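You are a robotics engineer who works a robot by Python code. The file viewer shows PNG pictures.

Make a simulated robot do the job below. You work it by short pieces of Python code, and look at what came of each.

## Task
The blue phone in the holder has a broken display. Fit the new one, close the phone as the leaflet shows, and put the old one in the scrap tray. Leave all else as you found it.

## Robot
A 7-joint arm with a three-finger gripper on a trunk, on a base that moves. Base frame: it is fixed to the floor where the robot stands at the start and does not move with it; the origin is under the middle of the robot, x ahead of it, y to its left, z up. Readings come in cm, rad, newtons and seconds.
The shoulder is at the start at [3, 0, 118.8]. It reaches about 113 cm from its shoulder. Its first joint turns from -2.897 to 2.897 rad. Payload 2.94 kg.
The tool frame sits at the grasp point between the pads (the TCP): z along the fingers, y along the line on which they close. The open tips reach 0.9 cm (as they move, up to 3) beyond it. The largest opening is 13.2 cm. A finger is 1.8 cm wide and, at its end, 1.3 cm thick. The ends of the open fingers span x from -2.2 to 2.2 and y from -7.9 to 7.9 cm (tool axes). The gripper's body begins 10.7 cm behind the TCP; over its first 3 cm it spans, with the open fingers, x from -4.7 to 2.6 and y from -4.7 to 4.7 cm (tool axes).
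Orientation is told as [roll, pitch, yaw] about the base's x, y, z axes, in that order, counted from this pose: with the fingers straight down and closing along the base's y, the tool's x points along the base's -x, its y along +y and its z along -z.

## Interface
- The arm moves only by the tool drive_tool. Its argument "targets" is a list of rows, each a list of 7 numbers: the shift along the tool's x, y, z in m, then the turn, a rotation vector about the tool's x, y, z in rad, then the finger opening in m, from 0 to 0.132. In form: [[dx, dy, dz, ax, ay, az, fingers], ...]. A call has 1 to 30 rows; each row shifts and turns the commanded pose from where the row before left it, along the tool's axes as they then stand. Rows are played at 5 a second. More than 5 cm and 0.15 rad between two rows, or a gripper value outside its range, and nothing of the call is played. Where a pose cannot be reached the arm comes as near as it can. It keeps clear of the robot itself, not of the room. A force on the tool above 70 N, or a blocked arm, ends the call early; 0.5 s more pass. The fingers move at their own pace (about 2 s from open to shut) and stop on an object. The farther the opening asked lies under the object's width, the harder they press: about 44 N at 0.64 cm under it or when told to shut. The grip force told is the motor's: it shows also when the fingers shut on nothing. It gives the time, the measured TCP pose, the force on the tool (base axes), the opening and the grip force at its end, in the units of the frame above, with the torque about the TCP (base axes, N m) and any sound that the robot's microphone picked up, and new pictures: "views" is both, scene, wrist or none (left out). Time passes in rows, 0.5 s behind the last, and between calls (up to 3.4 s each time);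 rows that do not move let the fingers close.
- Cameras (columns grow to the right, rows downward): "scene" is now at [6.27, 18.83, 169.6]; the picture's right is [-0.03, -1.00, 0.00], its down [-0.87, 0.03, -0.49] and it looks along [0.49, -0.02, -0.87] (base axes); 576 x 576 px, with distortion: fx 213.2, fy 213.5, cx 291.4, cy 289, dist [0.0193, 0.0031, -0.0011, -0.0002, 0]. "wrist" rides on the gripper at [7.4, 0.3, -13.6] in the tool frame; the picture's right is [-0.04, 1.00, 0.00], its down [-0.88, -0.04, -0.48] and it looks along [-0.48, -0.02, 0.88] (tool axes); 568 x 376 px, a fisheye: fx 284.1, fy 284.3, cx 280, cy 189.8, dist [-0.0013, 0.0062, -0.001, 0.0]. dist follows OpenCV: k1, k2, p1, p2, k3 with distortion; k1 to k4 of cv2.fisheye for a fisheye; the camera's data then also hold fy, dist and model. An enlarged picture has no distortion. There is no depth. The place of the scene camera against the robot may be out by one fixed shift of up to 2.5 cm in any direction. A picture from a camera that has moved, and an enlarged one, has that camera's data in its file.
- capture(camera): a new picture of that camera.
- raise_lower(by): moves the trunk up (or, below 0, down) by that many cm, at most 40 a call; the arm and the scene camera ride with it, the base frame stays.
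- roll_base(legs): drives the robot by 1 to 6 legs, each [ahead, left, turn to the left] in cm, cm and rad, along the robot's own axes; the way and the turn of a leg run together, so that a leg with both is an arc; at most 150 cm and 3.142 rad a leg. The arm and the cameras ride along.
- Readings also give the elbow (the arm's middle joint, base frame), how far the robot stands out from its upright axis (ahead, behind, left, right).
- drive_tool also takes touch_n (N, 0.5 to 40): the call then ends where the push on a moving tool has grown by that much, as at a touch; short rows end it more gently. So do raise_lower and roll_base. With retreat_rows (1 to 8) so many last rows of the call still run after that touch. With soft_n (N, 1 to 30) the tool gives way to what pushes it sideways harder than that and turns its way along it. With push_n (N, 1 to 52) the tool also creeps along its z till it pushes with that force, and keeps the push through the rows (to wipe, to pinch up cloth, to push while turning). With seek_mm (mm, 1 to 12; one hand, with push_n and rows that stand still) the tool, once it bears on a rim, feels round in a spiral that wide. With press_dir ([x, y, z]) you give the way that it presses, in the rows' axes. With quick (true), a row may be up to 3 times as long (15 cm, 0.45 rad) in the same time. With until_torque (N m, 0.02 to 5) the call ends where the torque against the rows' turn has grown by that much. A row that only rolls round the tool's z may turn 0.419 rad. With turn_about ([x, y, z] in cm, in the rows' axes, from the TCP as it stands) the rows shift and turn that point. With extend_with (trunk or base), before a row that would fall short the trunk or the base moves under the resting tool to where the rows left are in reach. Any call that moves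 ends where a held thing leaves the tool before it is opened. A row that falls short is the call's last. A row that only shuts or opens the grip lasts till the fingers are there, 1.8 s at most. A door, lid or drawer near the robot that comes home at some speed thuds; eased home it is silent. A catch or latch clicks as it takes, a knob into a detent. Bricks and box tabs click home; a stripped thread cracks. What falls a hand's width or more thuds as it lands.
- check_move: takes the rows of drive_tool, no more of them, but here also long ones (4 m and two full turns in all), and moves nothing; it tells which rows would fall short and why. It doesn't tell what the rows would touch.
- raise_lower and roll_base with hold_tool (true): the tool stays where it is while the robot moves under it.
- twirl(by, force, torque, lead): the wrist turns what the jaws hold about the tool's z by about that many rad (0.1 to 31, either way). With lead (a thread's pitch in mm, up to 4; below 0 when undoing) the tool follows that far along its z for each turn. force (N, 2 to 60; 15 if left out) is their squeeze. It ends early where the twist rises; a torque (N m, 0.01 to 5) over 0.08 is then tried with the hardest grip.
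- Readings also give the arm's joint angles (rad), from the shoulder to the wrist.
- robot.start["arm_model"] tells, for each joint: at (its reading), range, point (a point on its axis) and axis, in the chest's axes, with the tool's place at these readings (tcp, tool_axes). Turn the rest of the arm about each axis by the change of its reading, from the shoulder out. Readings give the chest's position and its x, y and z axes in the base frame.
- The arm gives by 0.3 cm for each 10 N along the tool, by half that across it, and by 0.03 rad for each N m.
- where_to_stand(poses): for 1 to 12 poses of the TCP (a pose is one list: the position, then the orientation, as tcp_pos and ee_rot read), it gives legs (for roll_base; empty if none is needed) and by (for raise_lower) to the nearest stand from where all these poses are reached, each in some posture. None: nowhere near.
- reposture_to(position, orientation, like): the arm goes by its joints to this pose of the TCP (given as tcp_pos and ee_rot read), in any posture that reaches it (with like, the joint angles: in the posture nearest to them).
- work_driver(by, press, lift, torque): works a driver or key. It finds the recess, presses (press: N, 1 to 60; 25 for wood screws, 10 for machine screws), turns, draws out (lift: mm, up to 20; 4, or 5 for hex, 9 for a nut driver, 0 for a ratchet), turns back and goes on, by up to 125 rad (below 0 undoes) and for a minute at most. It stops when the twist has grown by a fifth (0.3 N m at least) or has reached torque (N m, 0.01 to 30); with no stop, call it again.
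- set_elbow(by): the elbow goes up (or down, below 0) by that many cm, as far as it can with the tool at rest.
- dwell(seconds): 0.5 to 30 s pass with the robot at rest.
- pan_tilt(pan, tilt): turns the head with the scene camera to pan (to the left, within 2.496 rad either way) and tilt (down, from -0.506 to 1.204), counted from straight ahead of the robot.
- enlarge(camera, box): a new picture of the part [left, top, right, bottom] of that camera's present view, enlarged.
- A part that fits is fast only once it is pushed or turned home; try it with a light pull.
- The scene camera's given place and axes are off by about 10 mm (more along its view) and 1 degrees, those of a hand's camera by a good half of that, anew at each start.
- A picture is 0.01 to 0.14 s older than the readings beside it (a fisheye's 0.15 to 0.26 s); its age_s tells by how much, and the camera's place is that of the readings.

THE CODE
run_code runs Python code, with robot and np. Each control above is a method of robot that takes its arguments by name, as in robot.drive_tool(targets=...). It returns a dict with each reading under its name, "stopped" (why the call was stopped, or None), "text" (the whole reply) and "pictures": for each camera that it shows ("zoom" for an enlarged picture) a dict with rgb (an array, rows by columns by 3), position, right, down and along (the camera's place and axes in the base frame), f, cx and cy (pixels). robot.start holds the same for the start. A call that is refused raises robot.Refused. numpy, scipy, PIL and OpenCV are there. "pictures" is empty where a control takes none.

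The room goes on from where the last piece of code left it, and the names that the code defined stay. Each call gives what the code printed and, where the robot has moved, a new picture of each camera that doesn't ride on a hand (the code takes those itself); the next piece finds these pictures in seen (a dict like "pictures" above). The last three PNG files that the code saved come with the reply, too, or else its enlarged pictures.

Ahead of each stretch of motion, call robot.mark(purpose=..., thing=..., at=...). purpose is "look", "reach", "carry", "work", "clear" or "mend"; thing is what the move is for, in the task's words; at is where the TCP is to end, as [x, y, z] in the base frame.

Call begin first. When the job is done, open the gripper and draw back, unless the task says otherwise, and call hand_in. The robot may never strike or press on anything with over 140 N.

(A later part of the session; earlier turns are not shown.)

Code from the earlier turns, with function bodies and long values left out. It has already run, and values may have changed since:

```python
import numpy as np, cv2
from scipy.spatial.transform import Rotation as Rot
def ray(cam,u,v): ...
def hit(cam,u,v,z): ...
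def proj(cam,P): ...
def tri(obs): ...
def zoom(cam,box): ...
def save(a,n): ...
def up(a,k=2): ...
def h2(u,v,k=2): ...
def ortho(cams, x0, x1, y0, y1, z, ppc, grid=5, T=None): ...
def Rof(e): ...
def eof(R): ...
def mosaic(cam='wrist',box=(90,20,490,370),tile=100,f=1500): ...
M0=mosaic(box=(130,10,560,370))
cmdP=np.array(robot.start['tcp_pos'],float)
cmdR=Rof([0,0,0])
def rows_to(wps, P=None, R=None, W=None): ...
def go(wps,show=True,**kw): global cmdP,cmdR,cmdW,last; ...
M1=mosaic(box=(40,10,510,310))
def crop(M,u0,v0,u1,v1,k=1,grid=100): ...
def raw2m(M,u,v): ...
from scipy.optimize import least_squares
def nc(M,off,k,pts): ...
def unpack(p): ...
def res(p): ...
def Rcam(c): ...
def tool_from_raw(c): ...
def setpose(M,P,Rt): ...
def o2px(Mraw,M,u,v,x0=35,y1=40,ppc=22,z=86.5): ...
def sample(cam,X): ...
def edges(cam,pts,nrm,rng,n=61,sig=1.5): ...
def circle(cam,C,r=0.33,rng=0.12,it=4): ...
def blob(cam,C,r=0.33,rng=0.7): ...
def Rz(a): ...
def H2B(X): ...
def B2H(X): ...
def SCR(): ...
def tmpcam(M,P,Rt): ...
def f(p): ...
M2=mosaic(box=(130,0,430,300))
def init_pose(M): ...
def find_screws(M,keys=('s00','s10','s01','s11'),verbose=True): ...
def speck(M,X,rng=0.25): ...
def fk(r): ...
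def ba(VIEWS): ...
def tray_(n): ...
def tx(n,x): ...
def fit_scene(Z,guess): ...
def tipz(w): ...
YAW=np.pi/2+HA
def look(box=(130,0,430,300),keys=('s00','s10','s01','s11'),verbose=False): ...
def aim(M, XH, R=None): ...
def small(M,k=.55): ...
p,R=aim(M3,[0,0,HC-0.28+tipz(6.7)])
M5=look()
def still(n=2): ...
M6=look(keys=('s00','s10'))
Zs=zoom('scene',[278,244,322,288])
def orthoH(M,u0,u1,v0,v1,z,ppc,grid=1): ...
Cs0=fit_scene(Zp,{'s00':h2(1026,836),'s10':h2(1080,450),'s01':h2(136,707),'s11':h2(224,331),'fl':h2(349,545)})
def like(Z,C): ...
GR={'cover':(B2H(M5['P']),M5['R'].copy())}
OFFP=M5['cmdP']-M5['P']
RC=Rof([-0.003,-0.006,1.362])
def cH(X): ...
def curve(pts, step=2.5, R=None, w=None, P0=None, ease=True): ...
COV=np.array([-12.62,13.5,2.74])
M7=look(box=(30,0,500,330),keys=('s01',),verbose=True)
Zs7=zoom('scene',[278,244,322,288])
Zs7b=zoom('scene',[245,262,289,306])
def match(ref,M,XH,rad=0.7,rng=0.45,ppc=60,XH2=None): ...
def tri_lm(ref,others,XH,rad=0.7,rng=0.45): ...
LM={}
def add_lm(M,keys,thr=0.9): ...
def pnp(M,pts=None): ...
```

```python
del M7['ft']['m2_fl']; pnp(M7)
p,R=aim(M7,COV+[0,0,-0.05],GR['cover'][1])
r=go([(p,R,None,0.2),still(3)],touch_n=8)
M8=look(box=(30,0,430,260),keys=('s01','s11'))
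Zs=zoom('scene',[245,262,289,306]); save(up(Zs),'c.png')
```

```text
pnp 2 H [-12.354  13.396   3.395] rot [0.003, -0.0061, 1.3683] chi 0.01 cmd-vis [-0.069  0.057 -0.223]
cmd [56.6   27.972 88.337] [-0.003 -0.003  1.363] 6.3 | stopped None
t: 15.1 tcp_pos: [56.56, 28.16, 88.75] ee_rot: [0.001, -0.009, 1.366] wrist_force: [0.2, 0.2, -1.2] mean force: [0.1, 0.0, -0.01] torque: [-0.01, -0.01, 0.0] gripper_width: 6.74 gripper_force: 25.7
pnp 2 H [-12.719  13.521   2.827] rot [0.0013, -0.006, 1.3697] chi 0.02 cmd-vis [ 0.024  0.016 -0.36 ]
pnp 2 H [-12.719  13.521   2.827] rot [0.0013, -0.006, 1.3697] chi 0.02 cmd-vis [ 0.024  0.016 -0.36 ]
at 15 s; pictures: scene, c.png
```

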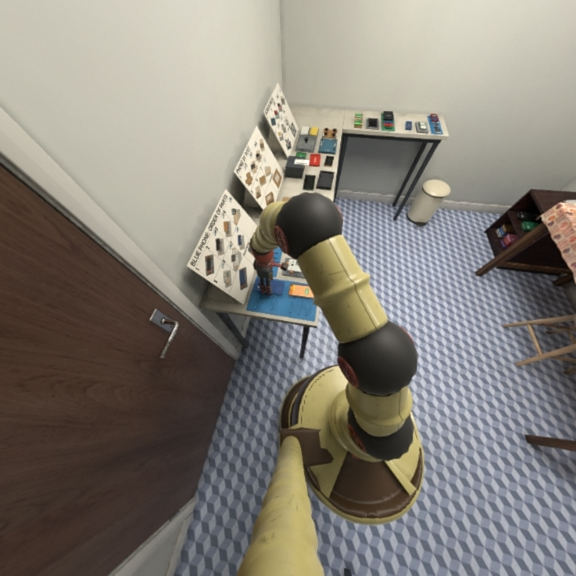

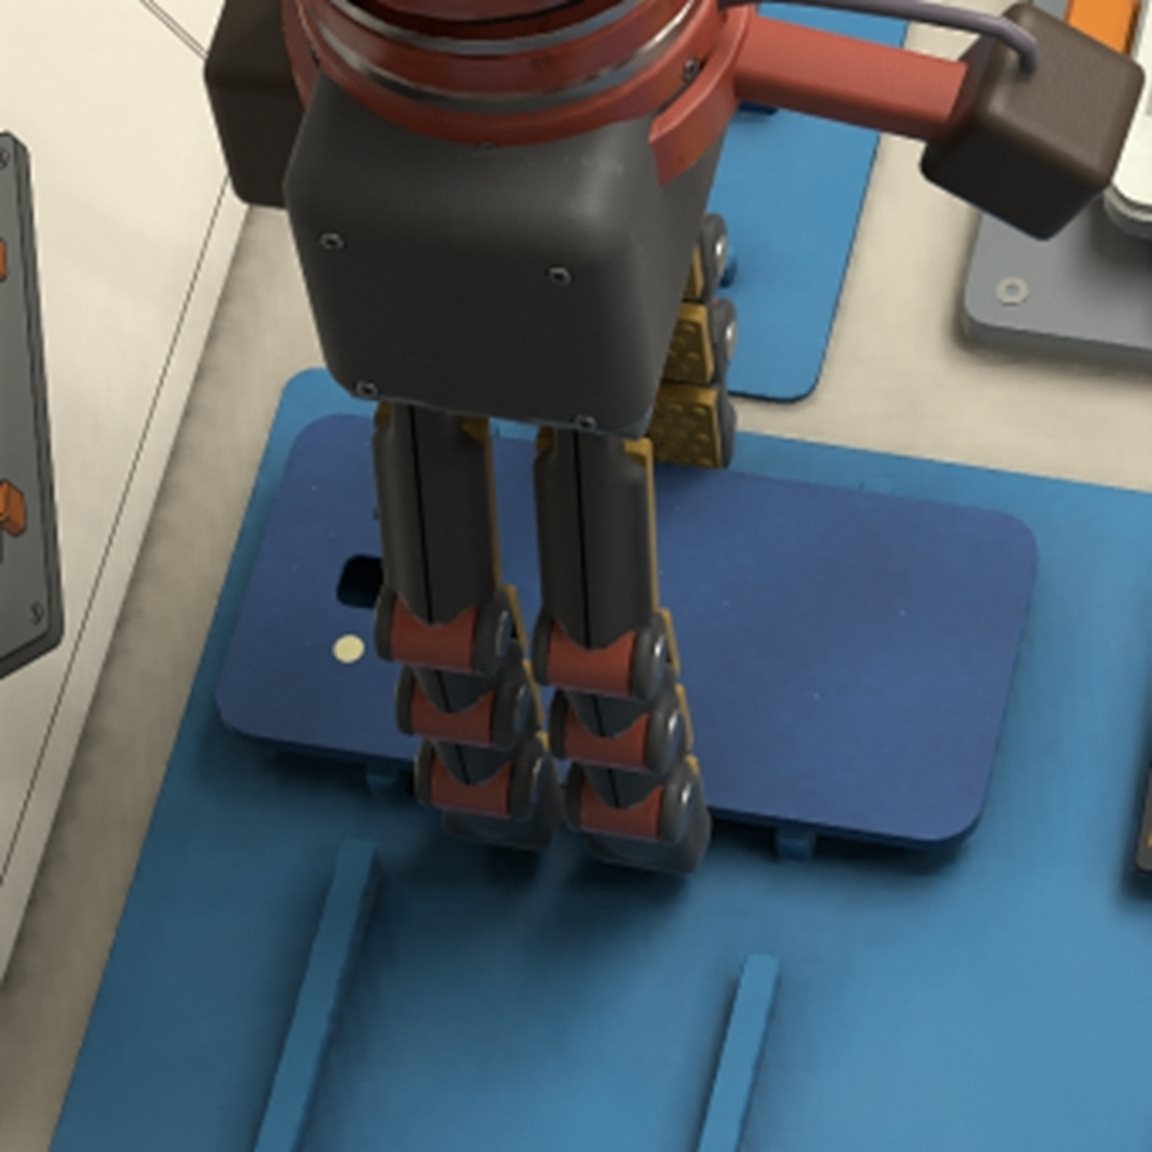

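```python
r=go([(cmdP+[0,0,-0.15],None,None,0.2),still(3)],touch_n=8)
PL={'cover':(cmdP.copy(),cmdR.copy())}
robot.mark(purpose='clear',thing='back cover',at=(cmdP+[0,0,1.2]).tolist())
r=go([(None,None,7.6,1,1),(cmdP+[0,0,1.2],None,None,0.6)])
robot.mark(purpose='reach',thing='mid frame of the blue phone',at=cH([0,0,5.4]).tolist())
r=go(curve([cmdP+[0,0,5],cH([0,0,9]),cH([0,0,5.4])],3.5,RC)+[still(2)])
M9=look()
save(orthoH(M9,-6,6,-9,9,1.76,70,0),'a.png'); Zs9=zoom('scene',[245,245,322,306]); save(up(Zs9),'c.png')
```

```text
cmd [56.6   27.972 88.187] [-0.003 -0.003  1.363] 6.3 | stopped None
t: 16.1 tcp_pos: [56.63, 27.82, 88.51] ee_rot: [0.0, -0.005, 1.364] wrist_force: [-0.3, -0.2, 2.7] mean force: [-0.6, 0.25, 1.51] torque: [0.08, -0.04, 0.01] gripper_width: 6.74 gripper_force: 25.2
cmd [56.6   27.972 89.387] [-0.003 -0.003  1.363] 7.6 | stopped None
t: 17.5 tcp_pos: [56.62, 27.95, 89.65] ee_rot: [0.0, -0.003, 1.364] wrist_force: [-0.2, -0.1, 0.8] torque: [0.01, 0.0, 0.04] gripper_width: 7.61 gripper_force: 0.1
cmd [66.448 12.03  91.002] [-0.003 -0.006  1.362] 7.6 | stopped None
t: 19.7 tcp_pos: [66.29, 12.03, 91.21] ee_rot: [0.002, -0.003, 1.364] wrist_force: [0.5, 0.4, -0.5] mean force: [0.08, -0.57, -0.3] torque: [0.0, 0.0, -0.05] gripper_width: 7.61 gripper_force: 0.0
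pnp 4 H [-0.01  -0.103  5.445] rot [0.0057, 0.0002, 1.3651] chi 0.15 cmd-vis [ 0.201 -0.001 -0.313]
pnp 4 H [-0.01  -0.103  5.445] rot [0.0057, 0.0002, 1.3651] chi 0.15 cmd-vis [ 0.201 -0.001 -0.313]
at 20 s; pictures: scene, a.png, c.png
```

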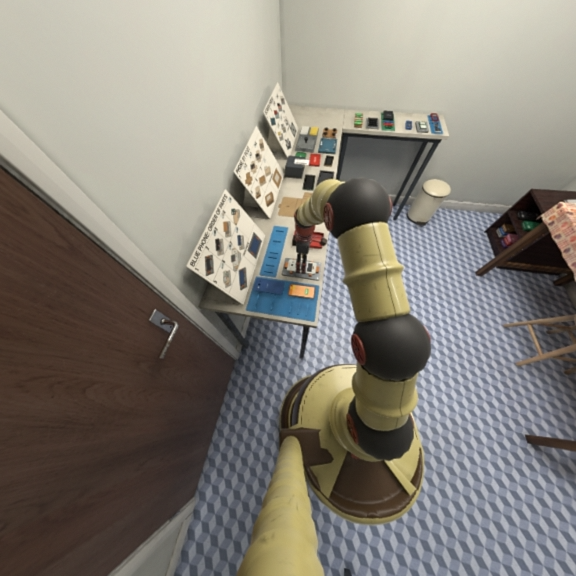

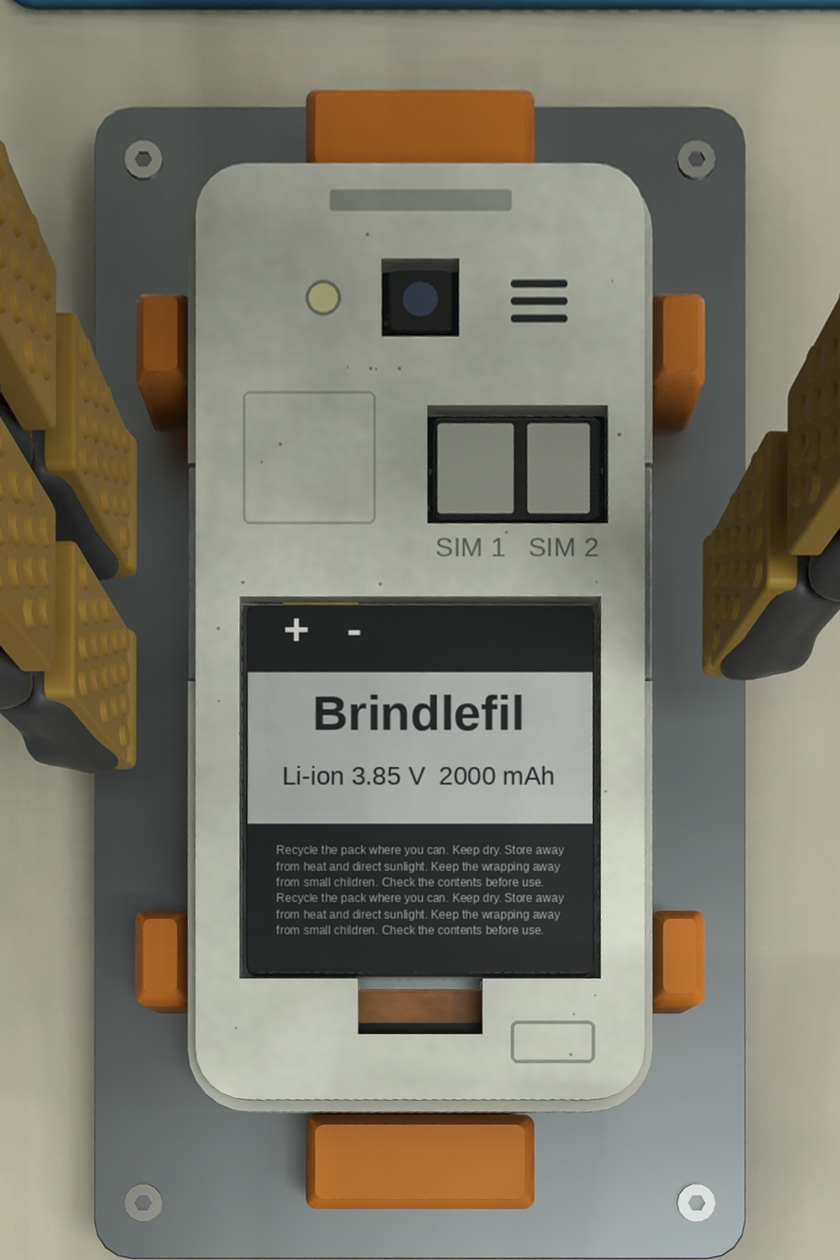

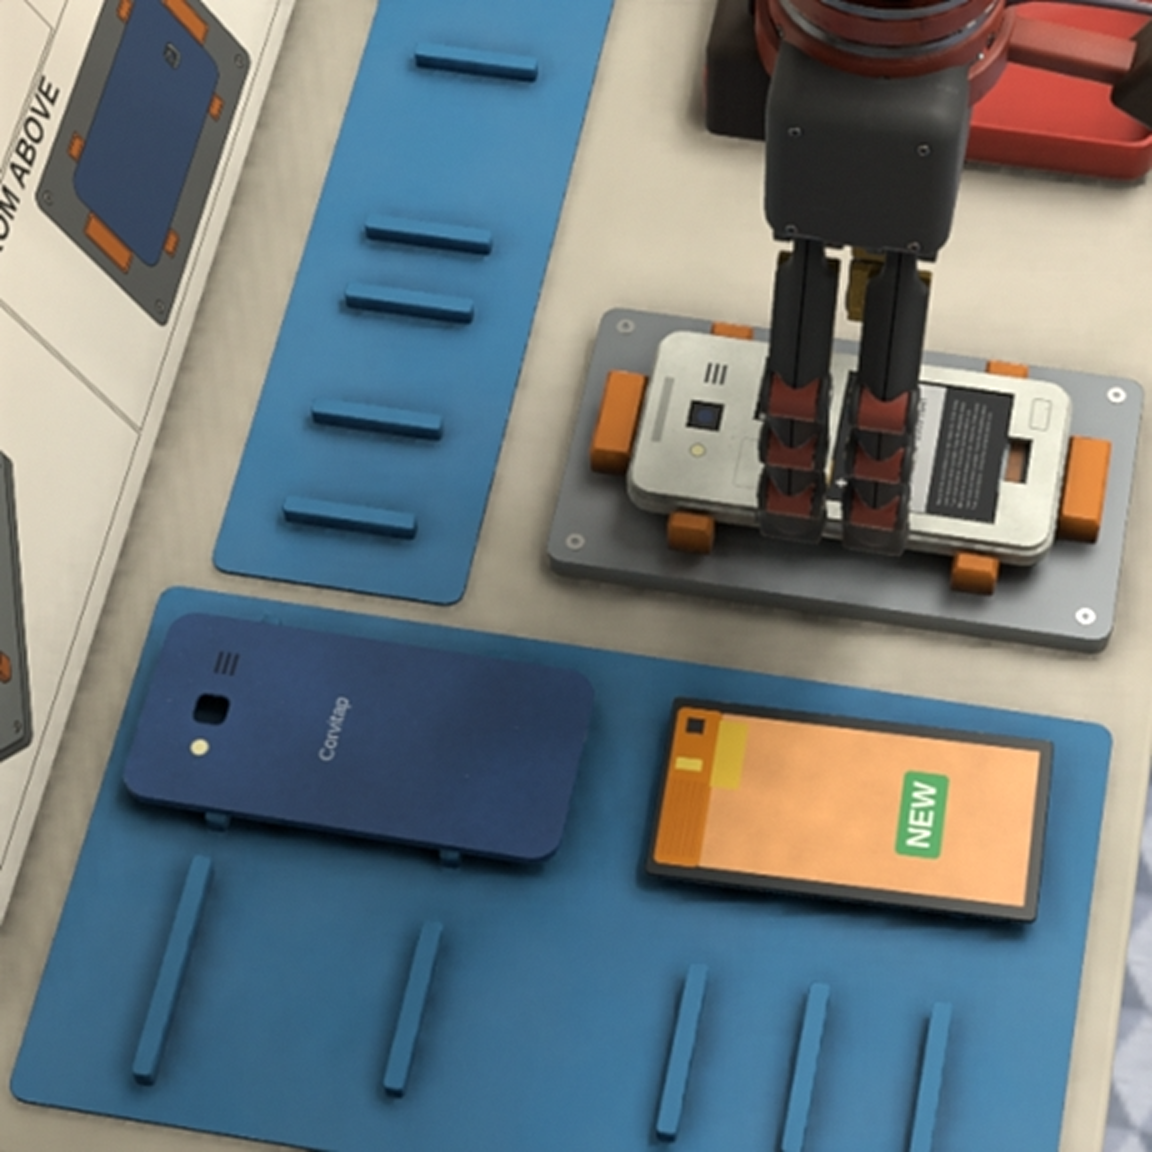

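```python
def side(M,u,v0,v1,z0,z1,ppc=120,ppz=None):
    ppz=ppz or ppc
    V,Z=np.meshgrid(np.arange(v0,v1,1/ppc),np.arange(z1,z0,-1/ppz)); im=sample(M,H2B(np.stack([u+0*V,V,Z],-1)))
    im=(255*(im/255)**0.7).astype('u1').copy()
    for z in np.arange(np.ceil(z0*5)/5,z1,.2):
        y=int(round((z1-z)*ppz)); cv2.line(im,(0,y),(25,y),(255,0,255),1); cv2.putText(im,'%.1f'%z,(27,y+4),0,.4,(255,0,255),1); cv2.line(im,(im.shape[1]//2,y),(im.shape[1]//2+10,y),(255,0,255),1)
    for v in np.arange(np.ceil(v0),v1):
        x=int(round((v-v0)*ppc)); cv2.line(im,(x,0),(x,15),(255,0,255),1); cv2.putText(im,'%g'%v,(x+2,14),0,.4,(255,0,255),1)
    return im
X=tri_lm(M9,[M7],[-1.38,4.75,1.76],0.4); tri_lm(M9,[M7],[1.4,1.2,1.76],0.3); tri_lm(M9,[M7],[-1.4,0,1.65],0.3)
LM['f_fl']=(np.array([-1.38,4.75,1.75]),M9,0.4); LM['f_sim']=(np.array([1.4,1.2,1.75]),M9,0.3)
add_lm(M7,['f_fl','f_sim'],0.8); pnp(M7)
Cs7=fit_scene(Zs7,{'s01':h2(147,762),'s11':h2(236,386)})
save(np.vstack([side(M7,-3.37,-1.5,7.5,0.4,2.1,150,220),side(Cs7,-3.37,-1.5,7.5,0.4,2.1,150,220)]),'a.png')
save(crop(M7,800,0,1600,1300,1.1),'b.png')
```

```text
[-1.386  4.762  1.735] [0.003 0.003] [0.957]
[1.395 1.21  1.721] [0.006 0.006] [0.882]
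[-1.406 -0.004  1.646] [0.004 0.004] [0.964]
f_fl [-0.017  0.007  0.   ] 0.958
f_sim [-0.034  0.015  0.   ] 0.951
pnp 4 H [-12.37   13.395   3.448] rot [0.0057, -0.0034, 1.3687] chi 0.17 cmd-vis [-0.053  0.054 -0.277]
[-0.424  0.127  0.592  0.    -0.011  0.002] [-0.001  0.011  0.001 -0.011]
at 20 s; pictures: a.png, b.png
```

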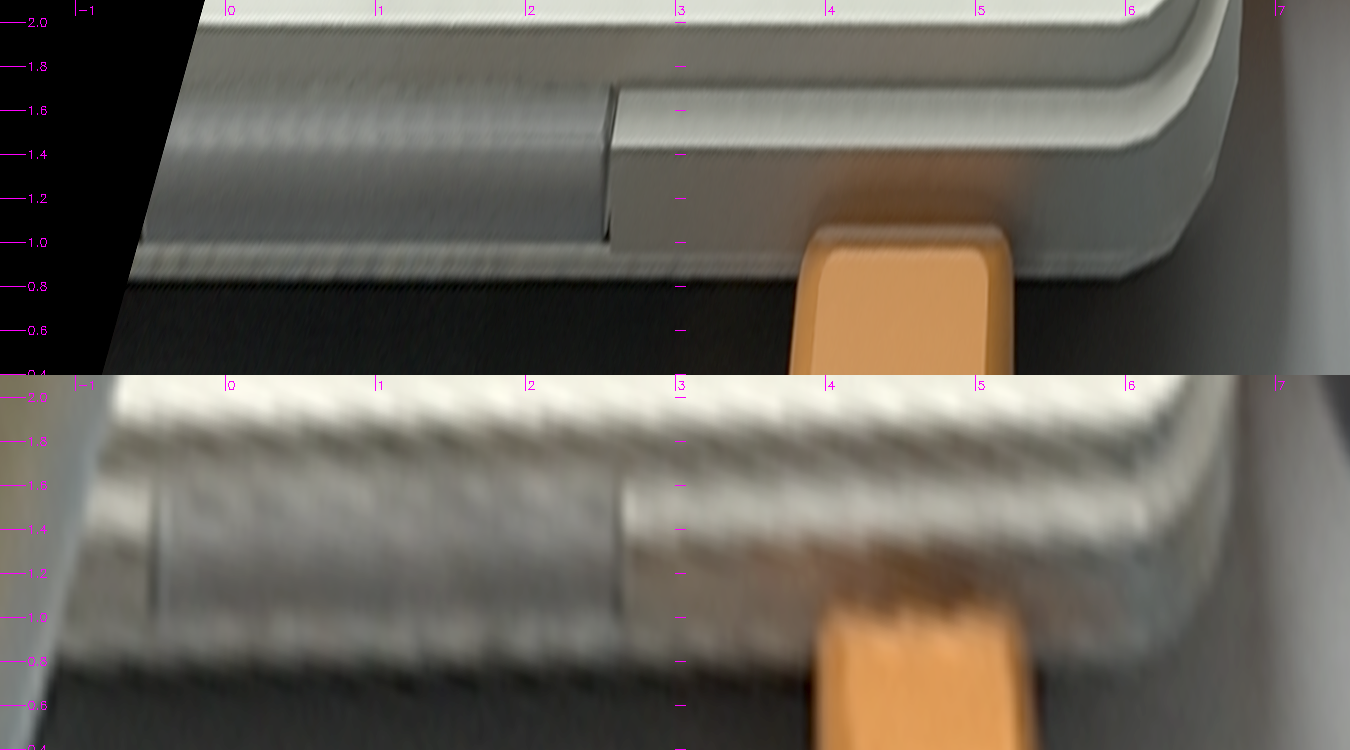

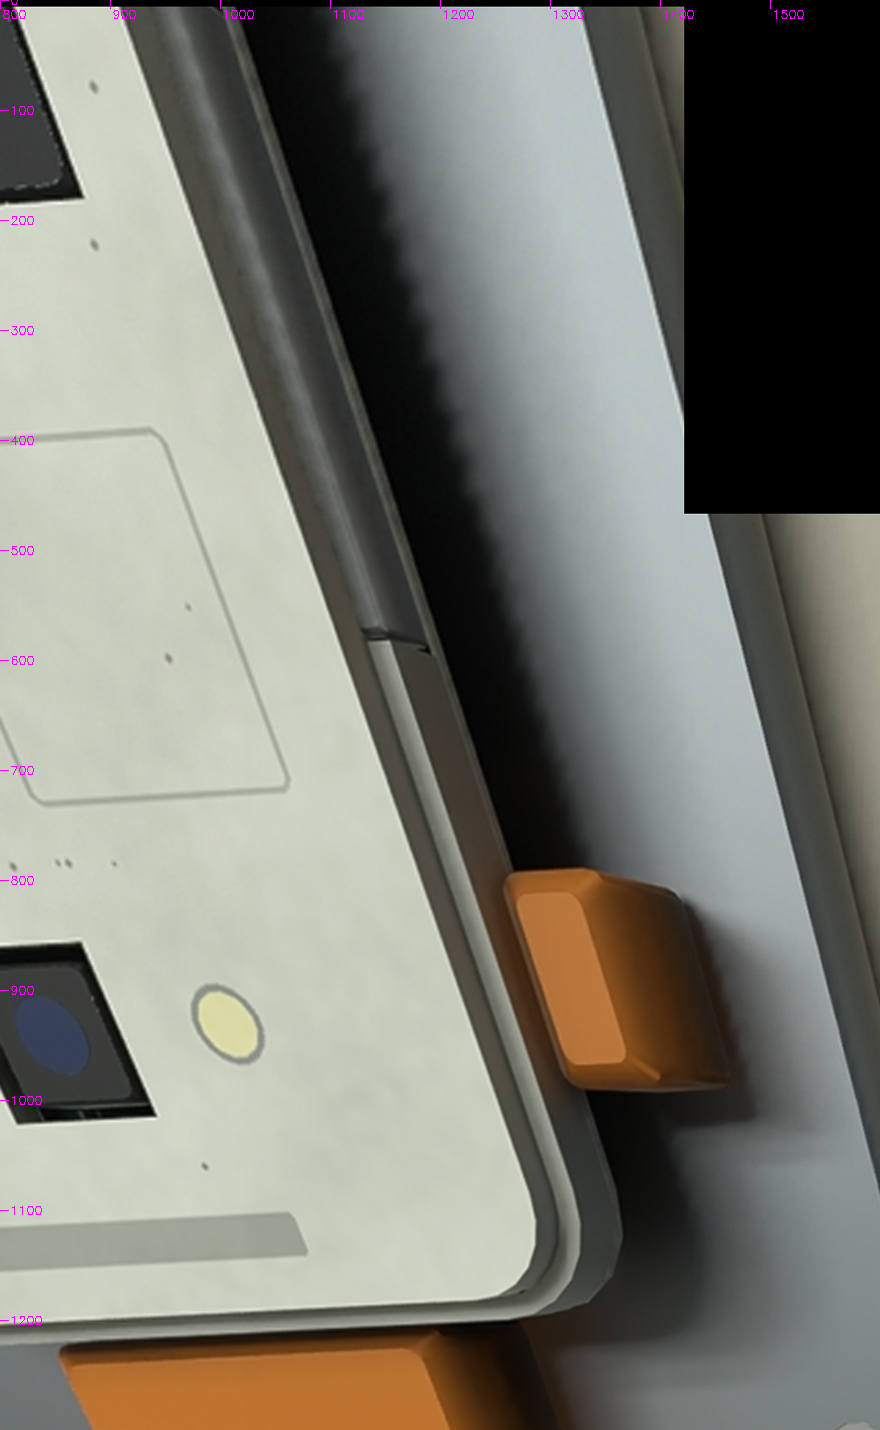

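```python
LM['f_fl']=(np.array([-1.38,4.75,1.735]),M9,0.4); LM['f_sim']=(np.array([1.4,1.2,1.735]),M9,0.3)
s2=ba([M0,M1,M2,M5,M6,M7,M8,M9])
p,R=aim(M9,[0,-0.8,1.62+tipz(6.55)])
r=go([(p,R,7.2,0.35),(None,None,6.64,1,1),still(2)],touch_n=5)
M10=look()
save(small(M10),'a.png')
```

```text
HO,HA,SA,SB,hc [66.3425, 12.1797, 85.7894, -0.2071, 4.3887, 8.2818, 1.8494] sd [0.038 0.035 0.05  0.001 0.007 0.013 0.013] he [0.0204, -0.0073, -0.0003, -0.0009, 0.0034, 0.0006] chi2 75.60886290889405 163
cmd [66.316 11.345 90.057] [-0.009 -0.005  1.363] 6.64 | stopped None
t: 21.9 tcp_pos: [66.25, 11.33, 90.27] ee_rot: [-0.005, -0.005, 1.364] wrist_force: [0.0, -0.4, 0.0] mean force: [0.19, 0.04, 0.13] torque: [0.03, 0.0, -0.01] gripper_width: 6.58 gripper_force: 0.0
pnp 4 H [-0.004 -0.758  4.502] rot [-0.0036, 0.0017, 1.3654] chi 0.09 cmd-vis [ 0.197 -0.044 -0.315]
pnp 4 H [-0.004 -0.758  4.502] rot [-0.0036, 0.0017, 1.3654] chi 0.1 cmd-vis [ 0.196 -0.044 -0.315]
at 22 s; pictures: scene, a.png
```

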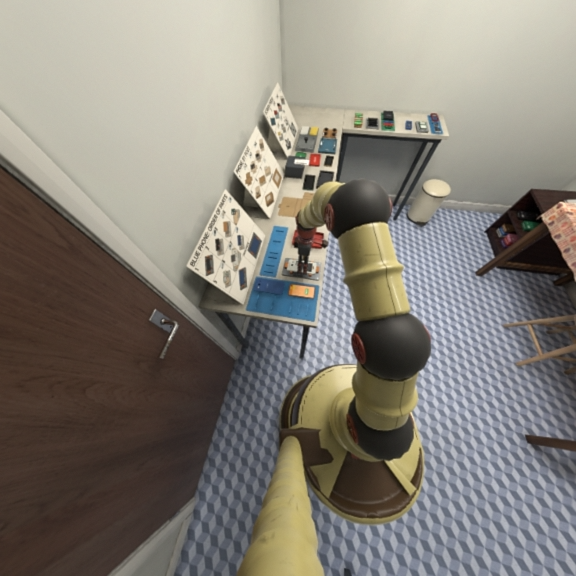

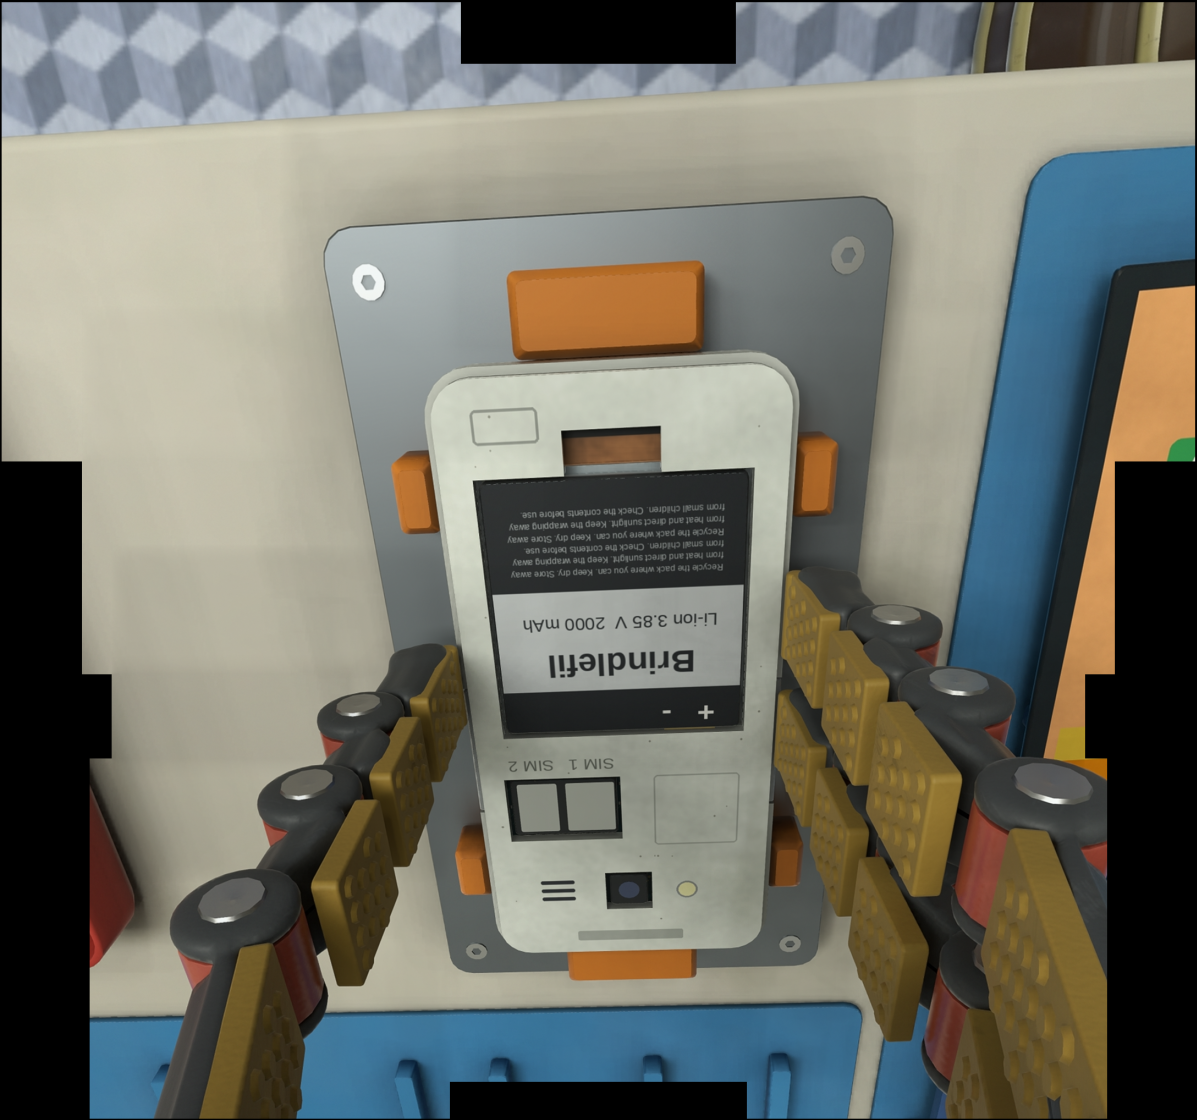

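```python
r=go([(cmdP+[0,0,-0.25],Rof([-0.007,-0.005,1.363]),None,0.09),still(4)],touch_n=5)
M11=look()
save(crop(M11,600,950,1650,1550,1.4),'a.png')
```

```text
cmd [66.316 11.345 89.807] [-0.007 -0.005  1.363] 6.64 | stopped None
t: 23.5 tcp_pos: [66.21, 11.41, 90.19] ee_rot: [-0.002, -0.005, 1.362] wrist_force: [-1.3, -0.1, 4.6] mean force: [-0.69, -0.1, 3.3] torque: [-0.01, 0.12, 0.0] gripper_width: 6.62 gripper_force: 1.1
pnp 4 H [-0.006 -0.759  4.357] rot [-0.0008, 0.0024, 1.3656] chi 0.08 cmd-vis [ 0.199 -0.043 -0.42 ]
pnp 4 H [-0.006 -0.759  4.357] rot [-0.0008, 0.0024, 1.3656] chi 0.07 cmd-vis [ 0.199 -0.043 -0.42 ]
at 24 s; pictures: scene, a.png
```

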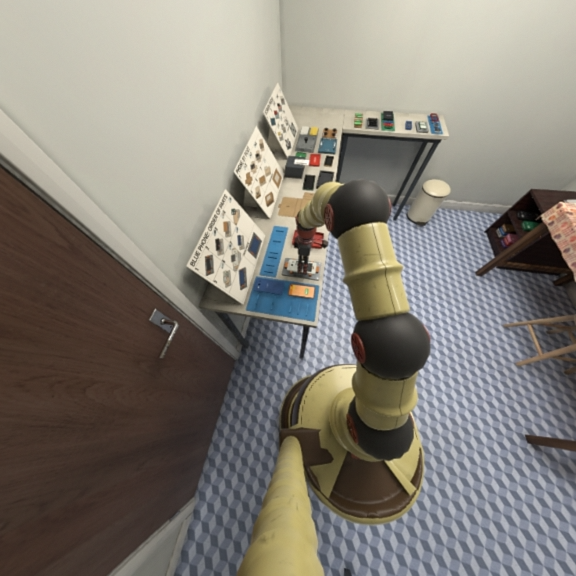

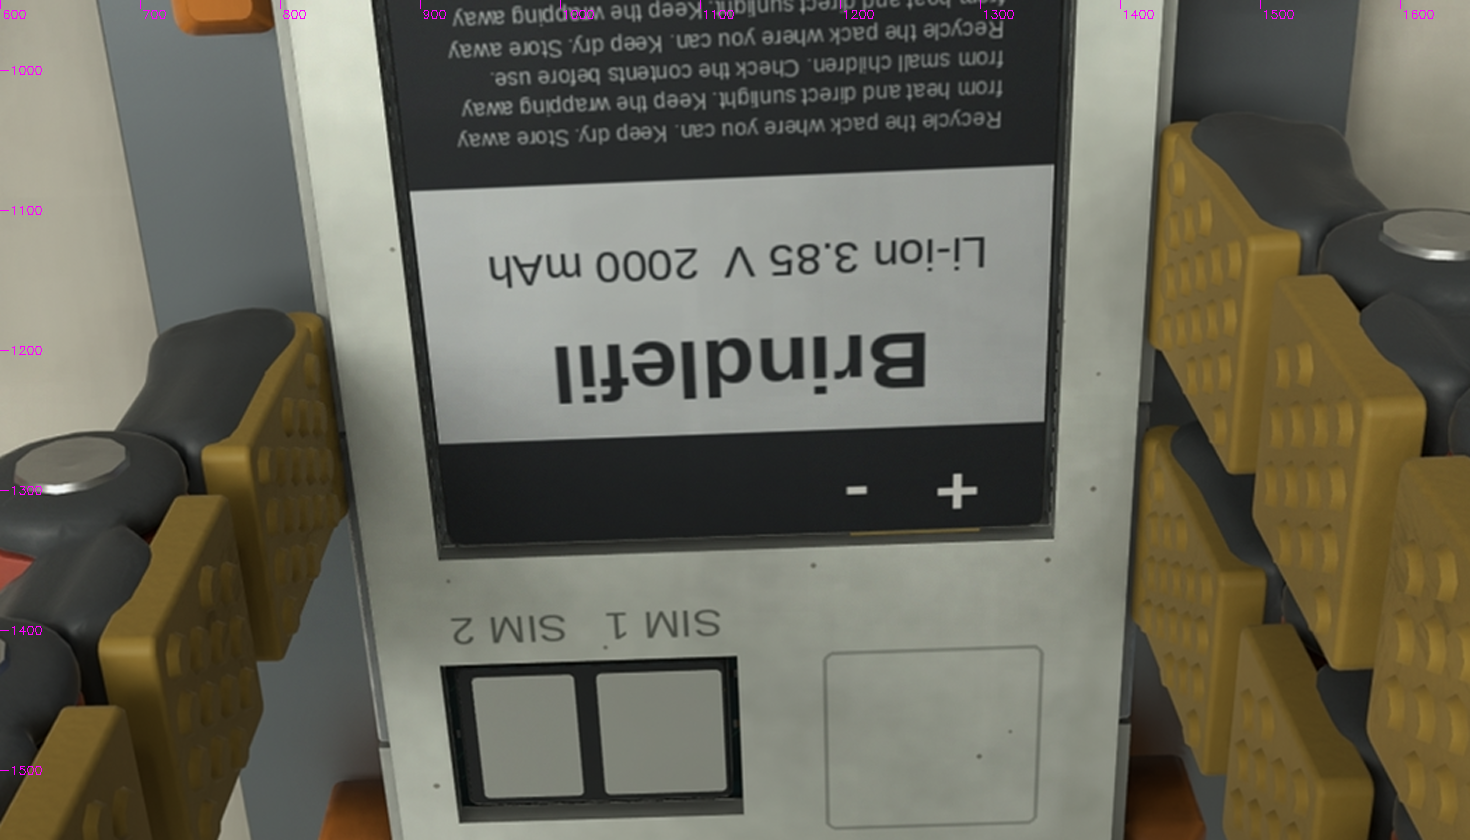

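```python
RL=Rof([0.001,0.004,YAW])
r=go([(cmdP+[0,0,0.1],Rof([-0.006,-0.003,1.363]),5.95,0.2),still(3)])
M12=look()
save(small(M12),'a.png')
```

```text
cmd [66.316 11.345 89.907] [-0.006 -0.003  1.363] 5.95 | stopped None
t: 24.7 tcp_pos: [66.15, 11.44, 90.35] ee_rot: [-0.002, 0.003, 1.367] wrist_force: [-1.5, 1.4, 2.7] mean force: [-2.1, 0.34, 1.92] torque: [-0.03, 0.02, 0.01] gripper_width: 6.39 gripper_force: 23.9
pnp 4 H [ 0.013 -0.746  4.428] rot [0.0013, 0.0056, 1.3675] chi 0.07 cmd-vis [ 0.177 -0.052 -0.391]
pnp 4 H [ 0.013 -0.746  4.428] rot [0.0013, 0.0056, 1.3675] chi 0.06 cmd-vis [ 0.177 -0.052 -0.391]
at 25 s; pictures: scene, a.png
```

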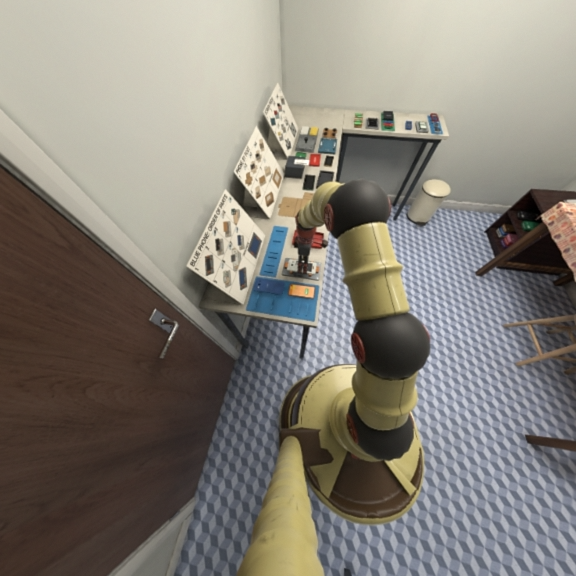

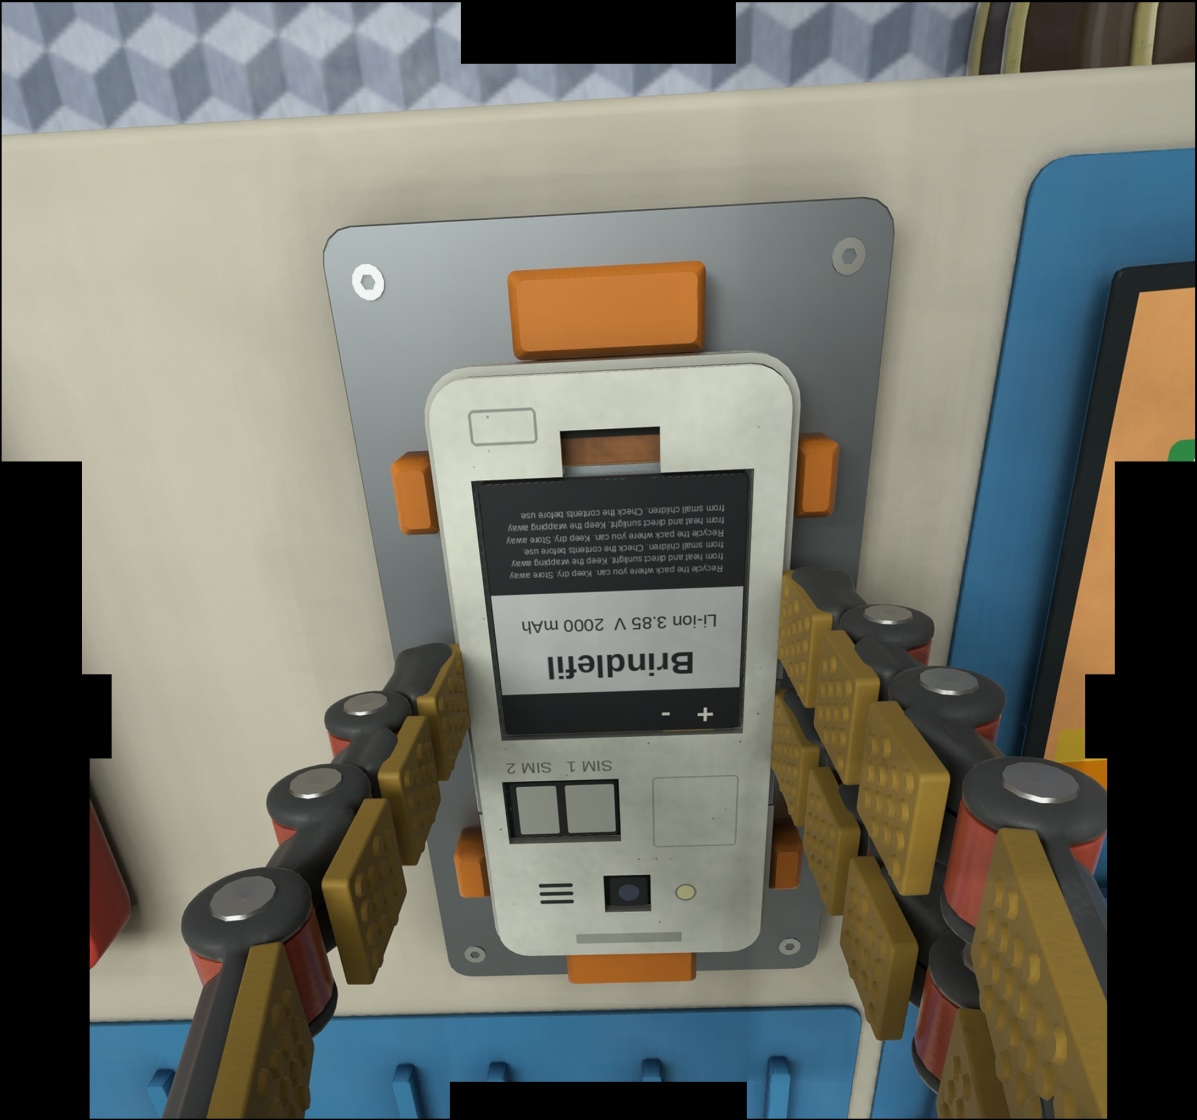

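```python
GR['frame']=(B2H(M12['P']),M12['R'].copy())
robot.mark(purpose='work',thing='mid frame with battery: lift it out',at=(cmdP+[0,0,3]).tolist())
r=go([(cmdP+[0,0,1.0],None,None,0.17),(cmdP+[0,0,3],None,None,0.5),still(2)],touch_n=15)
M13=look(keys=('s00','s10'))
save(small(M13),'a.png'); Zs=zoom('scene',[278,244,322,288]); save(up(Zs),'b.png')
```

```text
cmd [66.316 11.345 92.907] [-0.006 -0.003  1.363] 5.95 | stopped stopped in row 11: the held thing left the tool; the commanded pose is now the measured one
t: 27.1 tcp_pos: [66.29, 11.34, 93.07] ee_rot: [-0.005, 0.0, 1.365] wrist_force: [-0.3, 0.5, -0.2] torque: [-0.01, -0.01, -0.03] gripper_width: 5.8 gripper_force: 0.0 heard: pop stopped in row 11: the held thing left the tool; the commanded pose is now the measured one
pnp 2 H [ 0.105 -0.843  7.22 ] rot [-0.0047, 0.0032, 1.3676] chi 0.01 cmd-vis [ 0.107  0.062 -0.184]
pnp 2 H [ 0.105 -0.843  7.22 ] rot [-0.0047, 0.0032, 1.3676] chi 0.01 cmd-vis [ 0.107  0.062 -0.184]
at 27 s; pictures: scene, a.png, b.png
```

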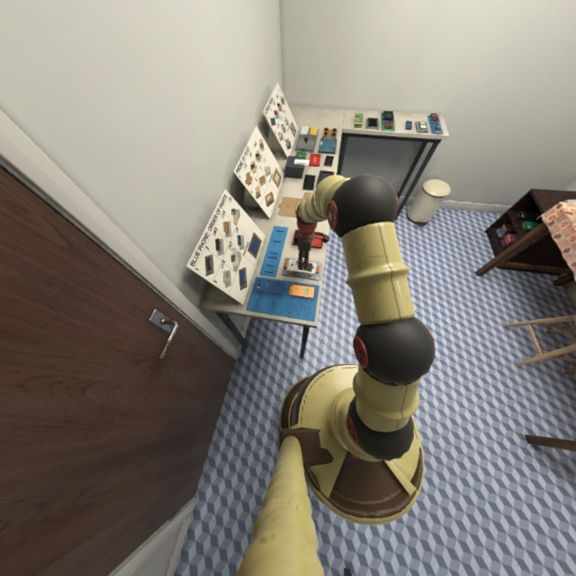

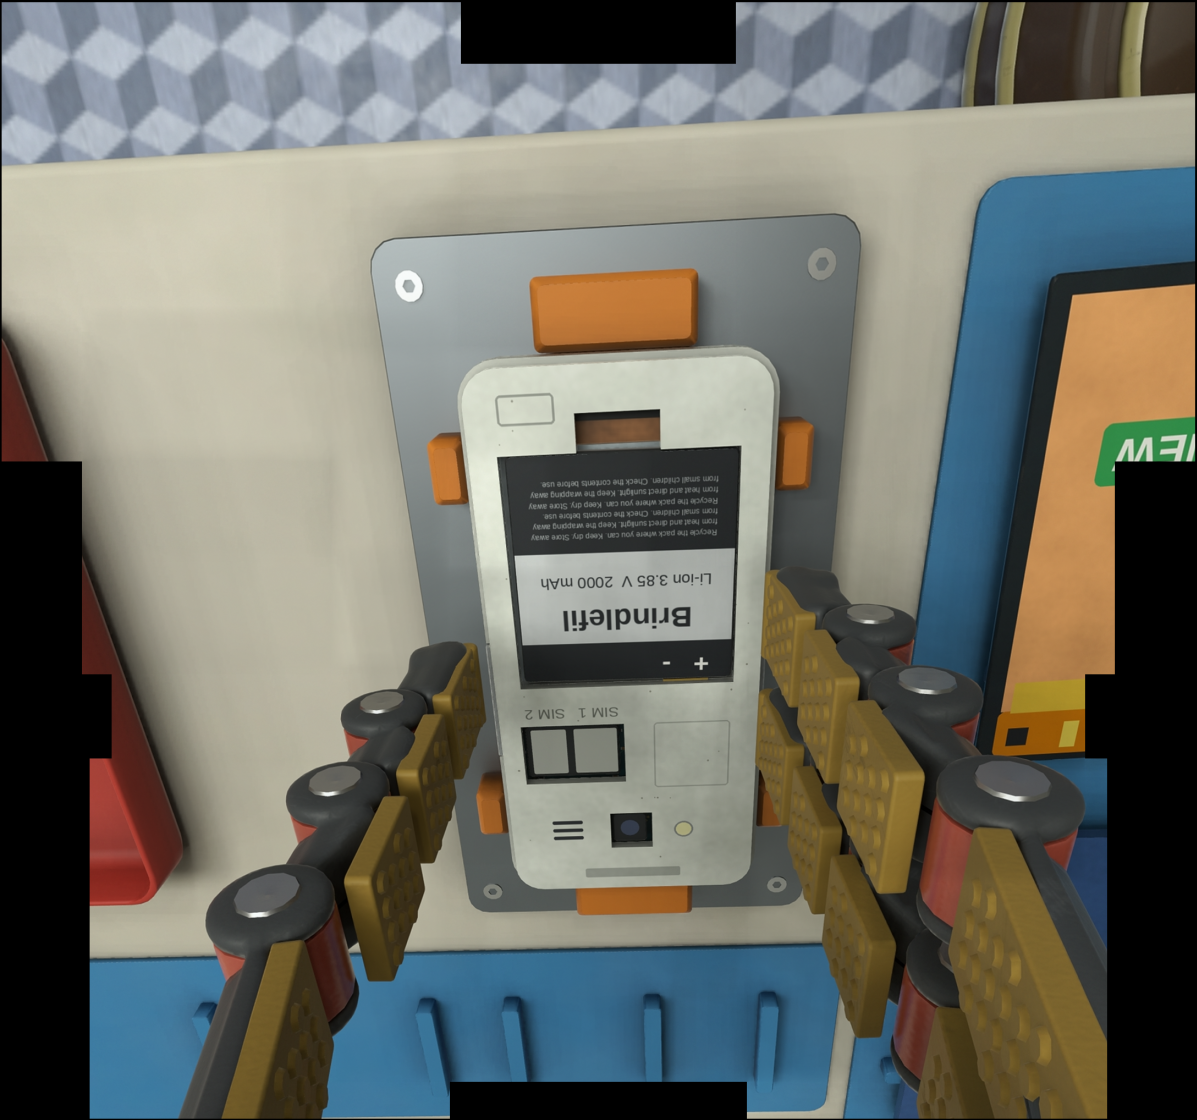

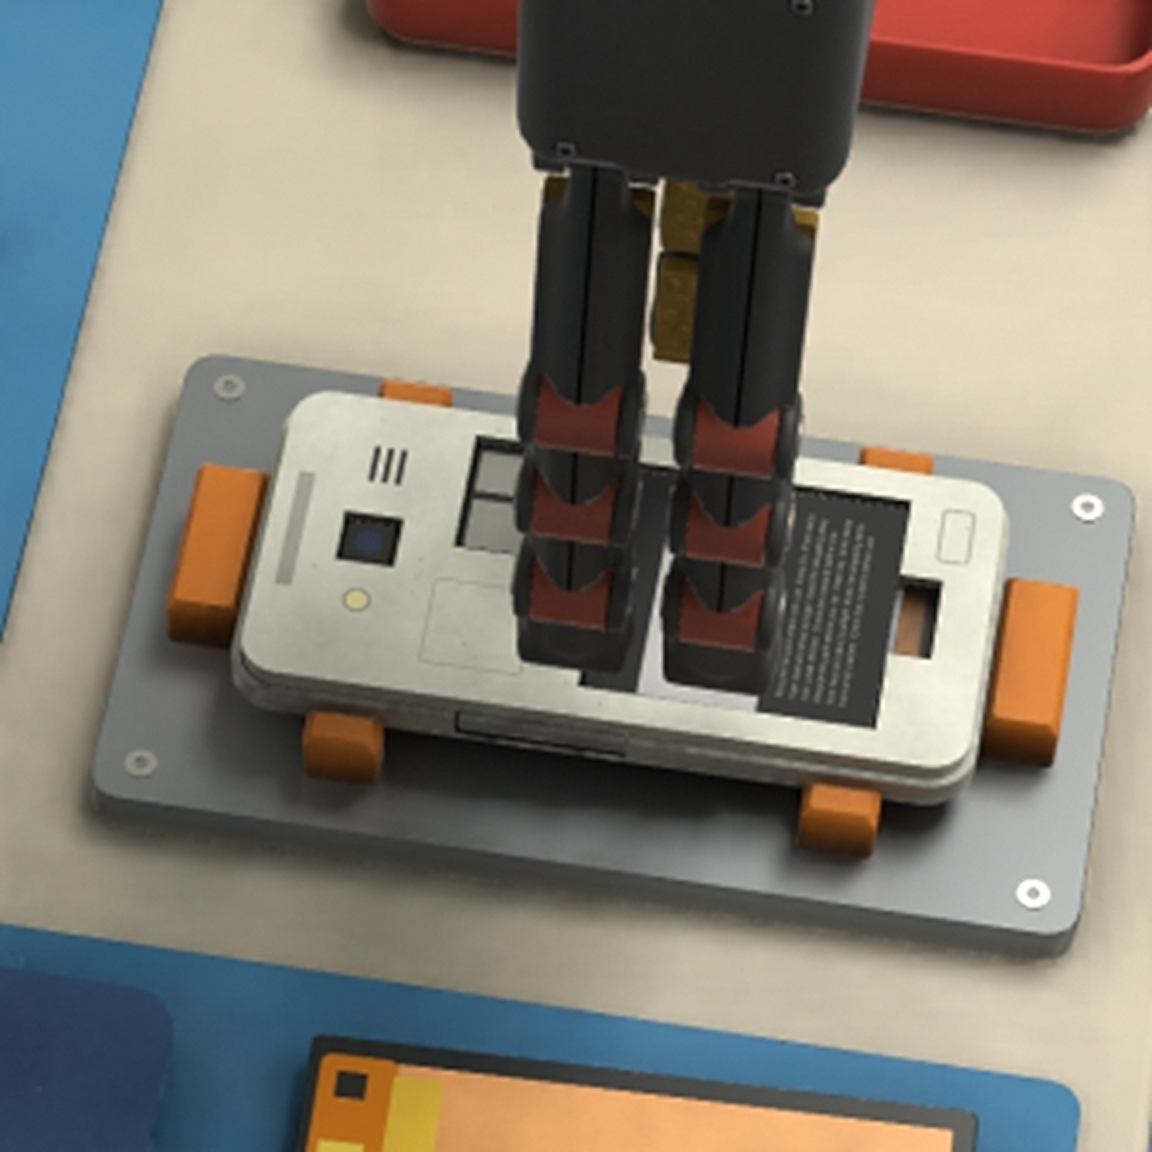

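```python
find_screws(M13); pnp(M13)
def resync(M,off=None):
    global cmdP,cmdR
    cmdP=M['P']+(np.array([0.19,-0.04,-0.31]) if off is None else off)
    cmdR=Rof((M['rot']+eof(M['Rc'])+2*eof(cmdR))/4); M['cmdP'],M['cmdR']=cmdP.copy(),cmdR.copy()
resync(M13)
FP=np.array([[-1.38,4.75,1.735],[1.7,4.7,1.735],[0.75,1.18,1.735],[2.05,1.18,1.735],[1.9,-5.88,1.735],[-1.2,6.15,1.735],[1.2,6.15,1.735],[-2.45,3.3,1.735],[-2.45,1.6,1.735]])
BP=np.array([[-1.4,0,1.646],[1.0,-1.2,1.646],[-1.5,-2.1,1.646],[1.5,-3.8,1.646],[-1.5,-3.8,1.646]])
def objpose(ref,M,PTS,rad=0.35,p0=None,free=(0,1,2,3,4,5),thr=0.75,rng=0.45,verbose=True):
    # pose change of a part: rotation about H origin at mean height, then shift
    c0=np.array([0,0,PTS[:,2].mean()]); p=np.zeros(6) if p0 is None else np.array(p0,float)
    def T(p,X): return Rot.from_rotvec(p[3:]).apply((X-c0).reshape(-1,3)).reshape(X.shape)+c0+p[:3]
    ppc=60; n=int(rad*ppc)
    def grid(X,n):
        g=np.arange(-n,n+1)/ppc; U,V=np.meshgrid(g,-g); return np.stack([X[0]+U,X[1]+V,X[2]+0*U],-1)
    for it in range(3):
        m=int((rad+(rng if it==0 else 0.15))*ppc); ob=[]
        for X in PTS:
            a=sample(ref,H2B(grid(X,n))).astype('f4'); b=sample(M,H2B(T(p,grid(X,m)))).astype('f4')
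            s=cv2.matchTemplate(b,a,cv2.TM_CCOEFF_NORMED); v,u=np.array(np.unravel_index(s[1:-1,1:-1].argmax(),s[1:-1,1:-1].shape))+1
            du=.5*(s[v,u-1]-s[v,u+1])/(s[v,u-1]-2*s[v,u]+s[v,u+1]-1e-12); dv=.5*(s[v-1,u]-s[v+1,u])/(s[v-1,u]-2*s[v,u]+s[v+1,u]-1e-12)
            if s[v,u]>thr and abs(du)<1 and abs(dv)<1: ob.append((X,proj(M,H2B(T(p,X+[(u+du-(m-n))/ppc,-(v+dv-(m-n))/ppc,0])))[0]))
        A=np.array([o[0] for o in ob]);B=np.array([o[1] for o in ob]); fr=list(free)
        def f(q): pp=p.copy(); pp[fr]=q; return (proj(M,H2B(T(pp,A)))-B).ravel()
        s=least_squares(f,p[fr],loss='soft_l1',f_scale=0.4); p[fr]=s.x
    if verbose: print('obj shift',p[:3],'rot',np.round(p[3:],4).tolist(),'n',len(ob),'rms',round(np.sqrt(np.mean(s.fun**2)),2))
    return p
for M in (M11,M12,M13): objpose(M9,M,FP); objpose(M9,M,BP)
save(np.hstack([orthoH(M9,-4.5,4.5,-8,8,1.735,75,0),orthoH(M13,-4.5,4.5,-8,8,1.83,75,0)]),'a.png')
save(np.vstack([crop(M11,400,1000,2000,1600,.95),crop(M12,400,1000,2000,1600,.95)]),'b.png')
Cs=fit_scene(Zs,{'s00':h2(1034,893),'s10':h2(1088,506),'s01':h2(141,762),'s11':h2(230,386)})
save(np.vstack([side(Cs0,-3.39,-7.5,7.5,0.4,2.3,100,200),side(Cs,-3.39,-7.5,7.5,0.4,2.3,100,200)]),'c.png')
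```

```text
s00 [-4.374 -8.254  0.   ] 0.292 0.0024 True
s10 [ 4.374 -8.254  0.   ] 0.293 0.0015 True
s01 [-4.378  8.268  0.   ] 0.294 0.0017 True
s11 [4.377 8.27  0.   ] 0.294 0.0017 True
pnp 4 H [ 0.107 -0.835  7.212] rot [-0.0046, 0.0043, 1.3675] chi 0.1 cmd-vis [ 0.104  0.054 -0.175]
obj shift [ 0.002  0.002 -0.004] rot [0.0009, 0.0005, -0.0002] n 9 rms 0.17
obj shift [ 0.001  0.001 -0.   ] rot [-0.0011, 0.0004, -0.0001] n 5 rms 0.03
obj shift [0.035 0.003 0.002] rot [0.0022, 0.0079, 0.0003] n 9 rms 0.19
obj shift [ 0.026 -0.     0.012] rot [-0.0001, 0.0071, 0.0001] n 5 rms 0.02
obj shift [ 0.011 -0.021  0.1  ] rot [0.0049, 0.002, 0.0018] n 9 rms 0.14
obj shift [-0.02  -0.072  0.111] rot [0.0032, 0.0011, -0.0058] n 5 rms 0.02
[ 0.01  -0.751  2.287  0.008  0.002  0.004] [-0.008  0.044  0.041 -0.028  0.046 -0.086 -0.08   0.07 ]
at 27 s; pictures: a.png, b.png, c.png
```

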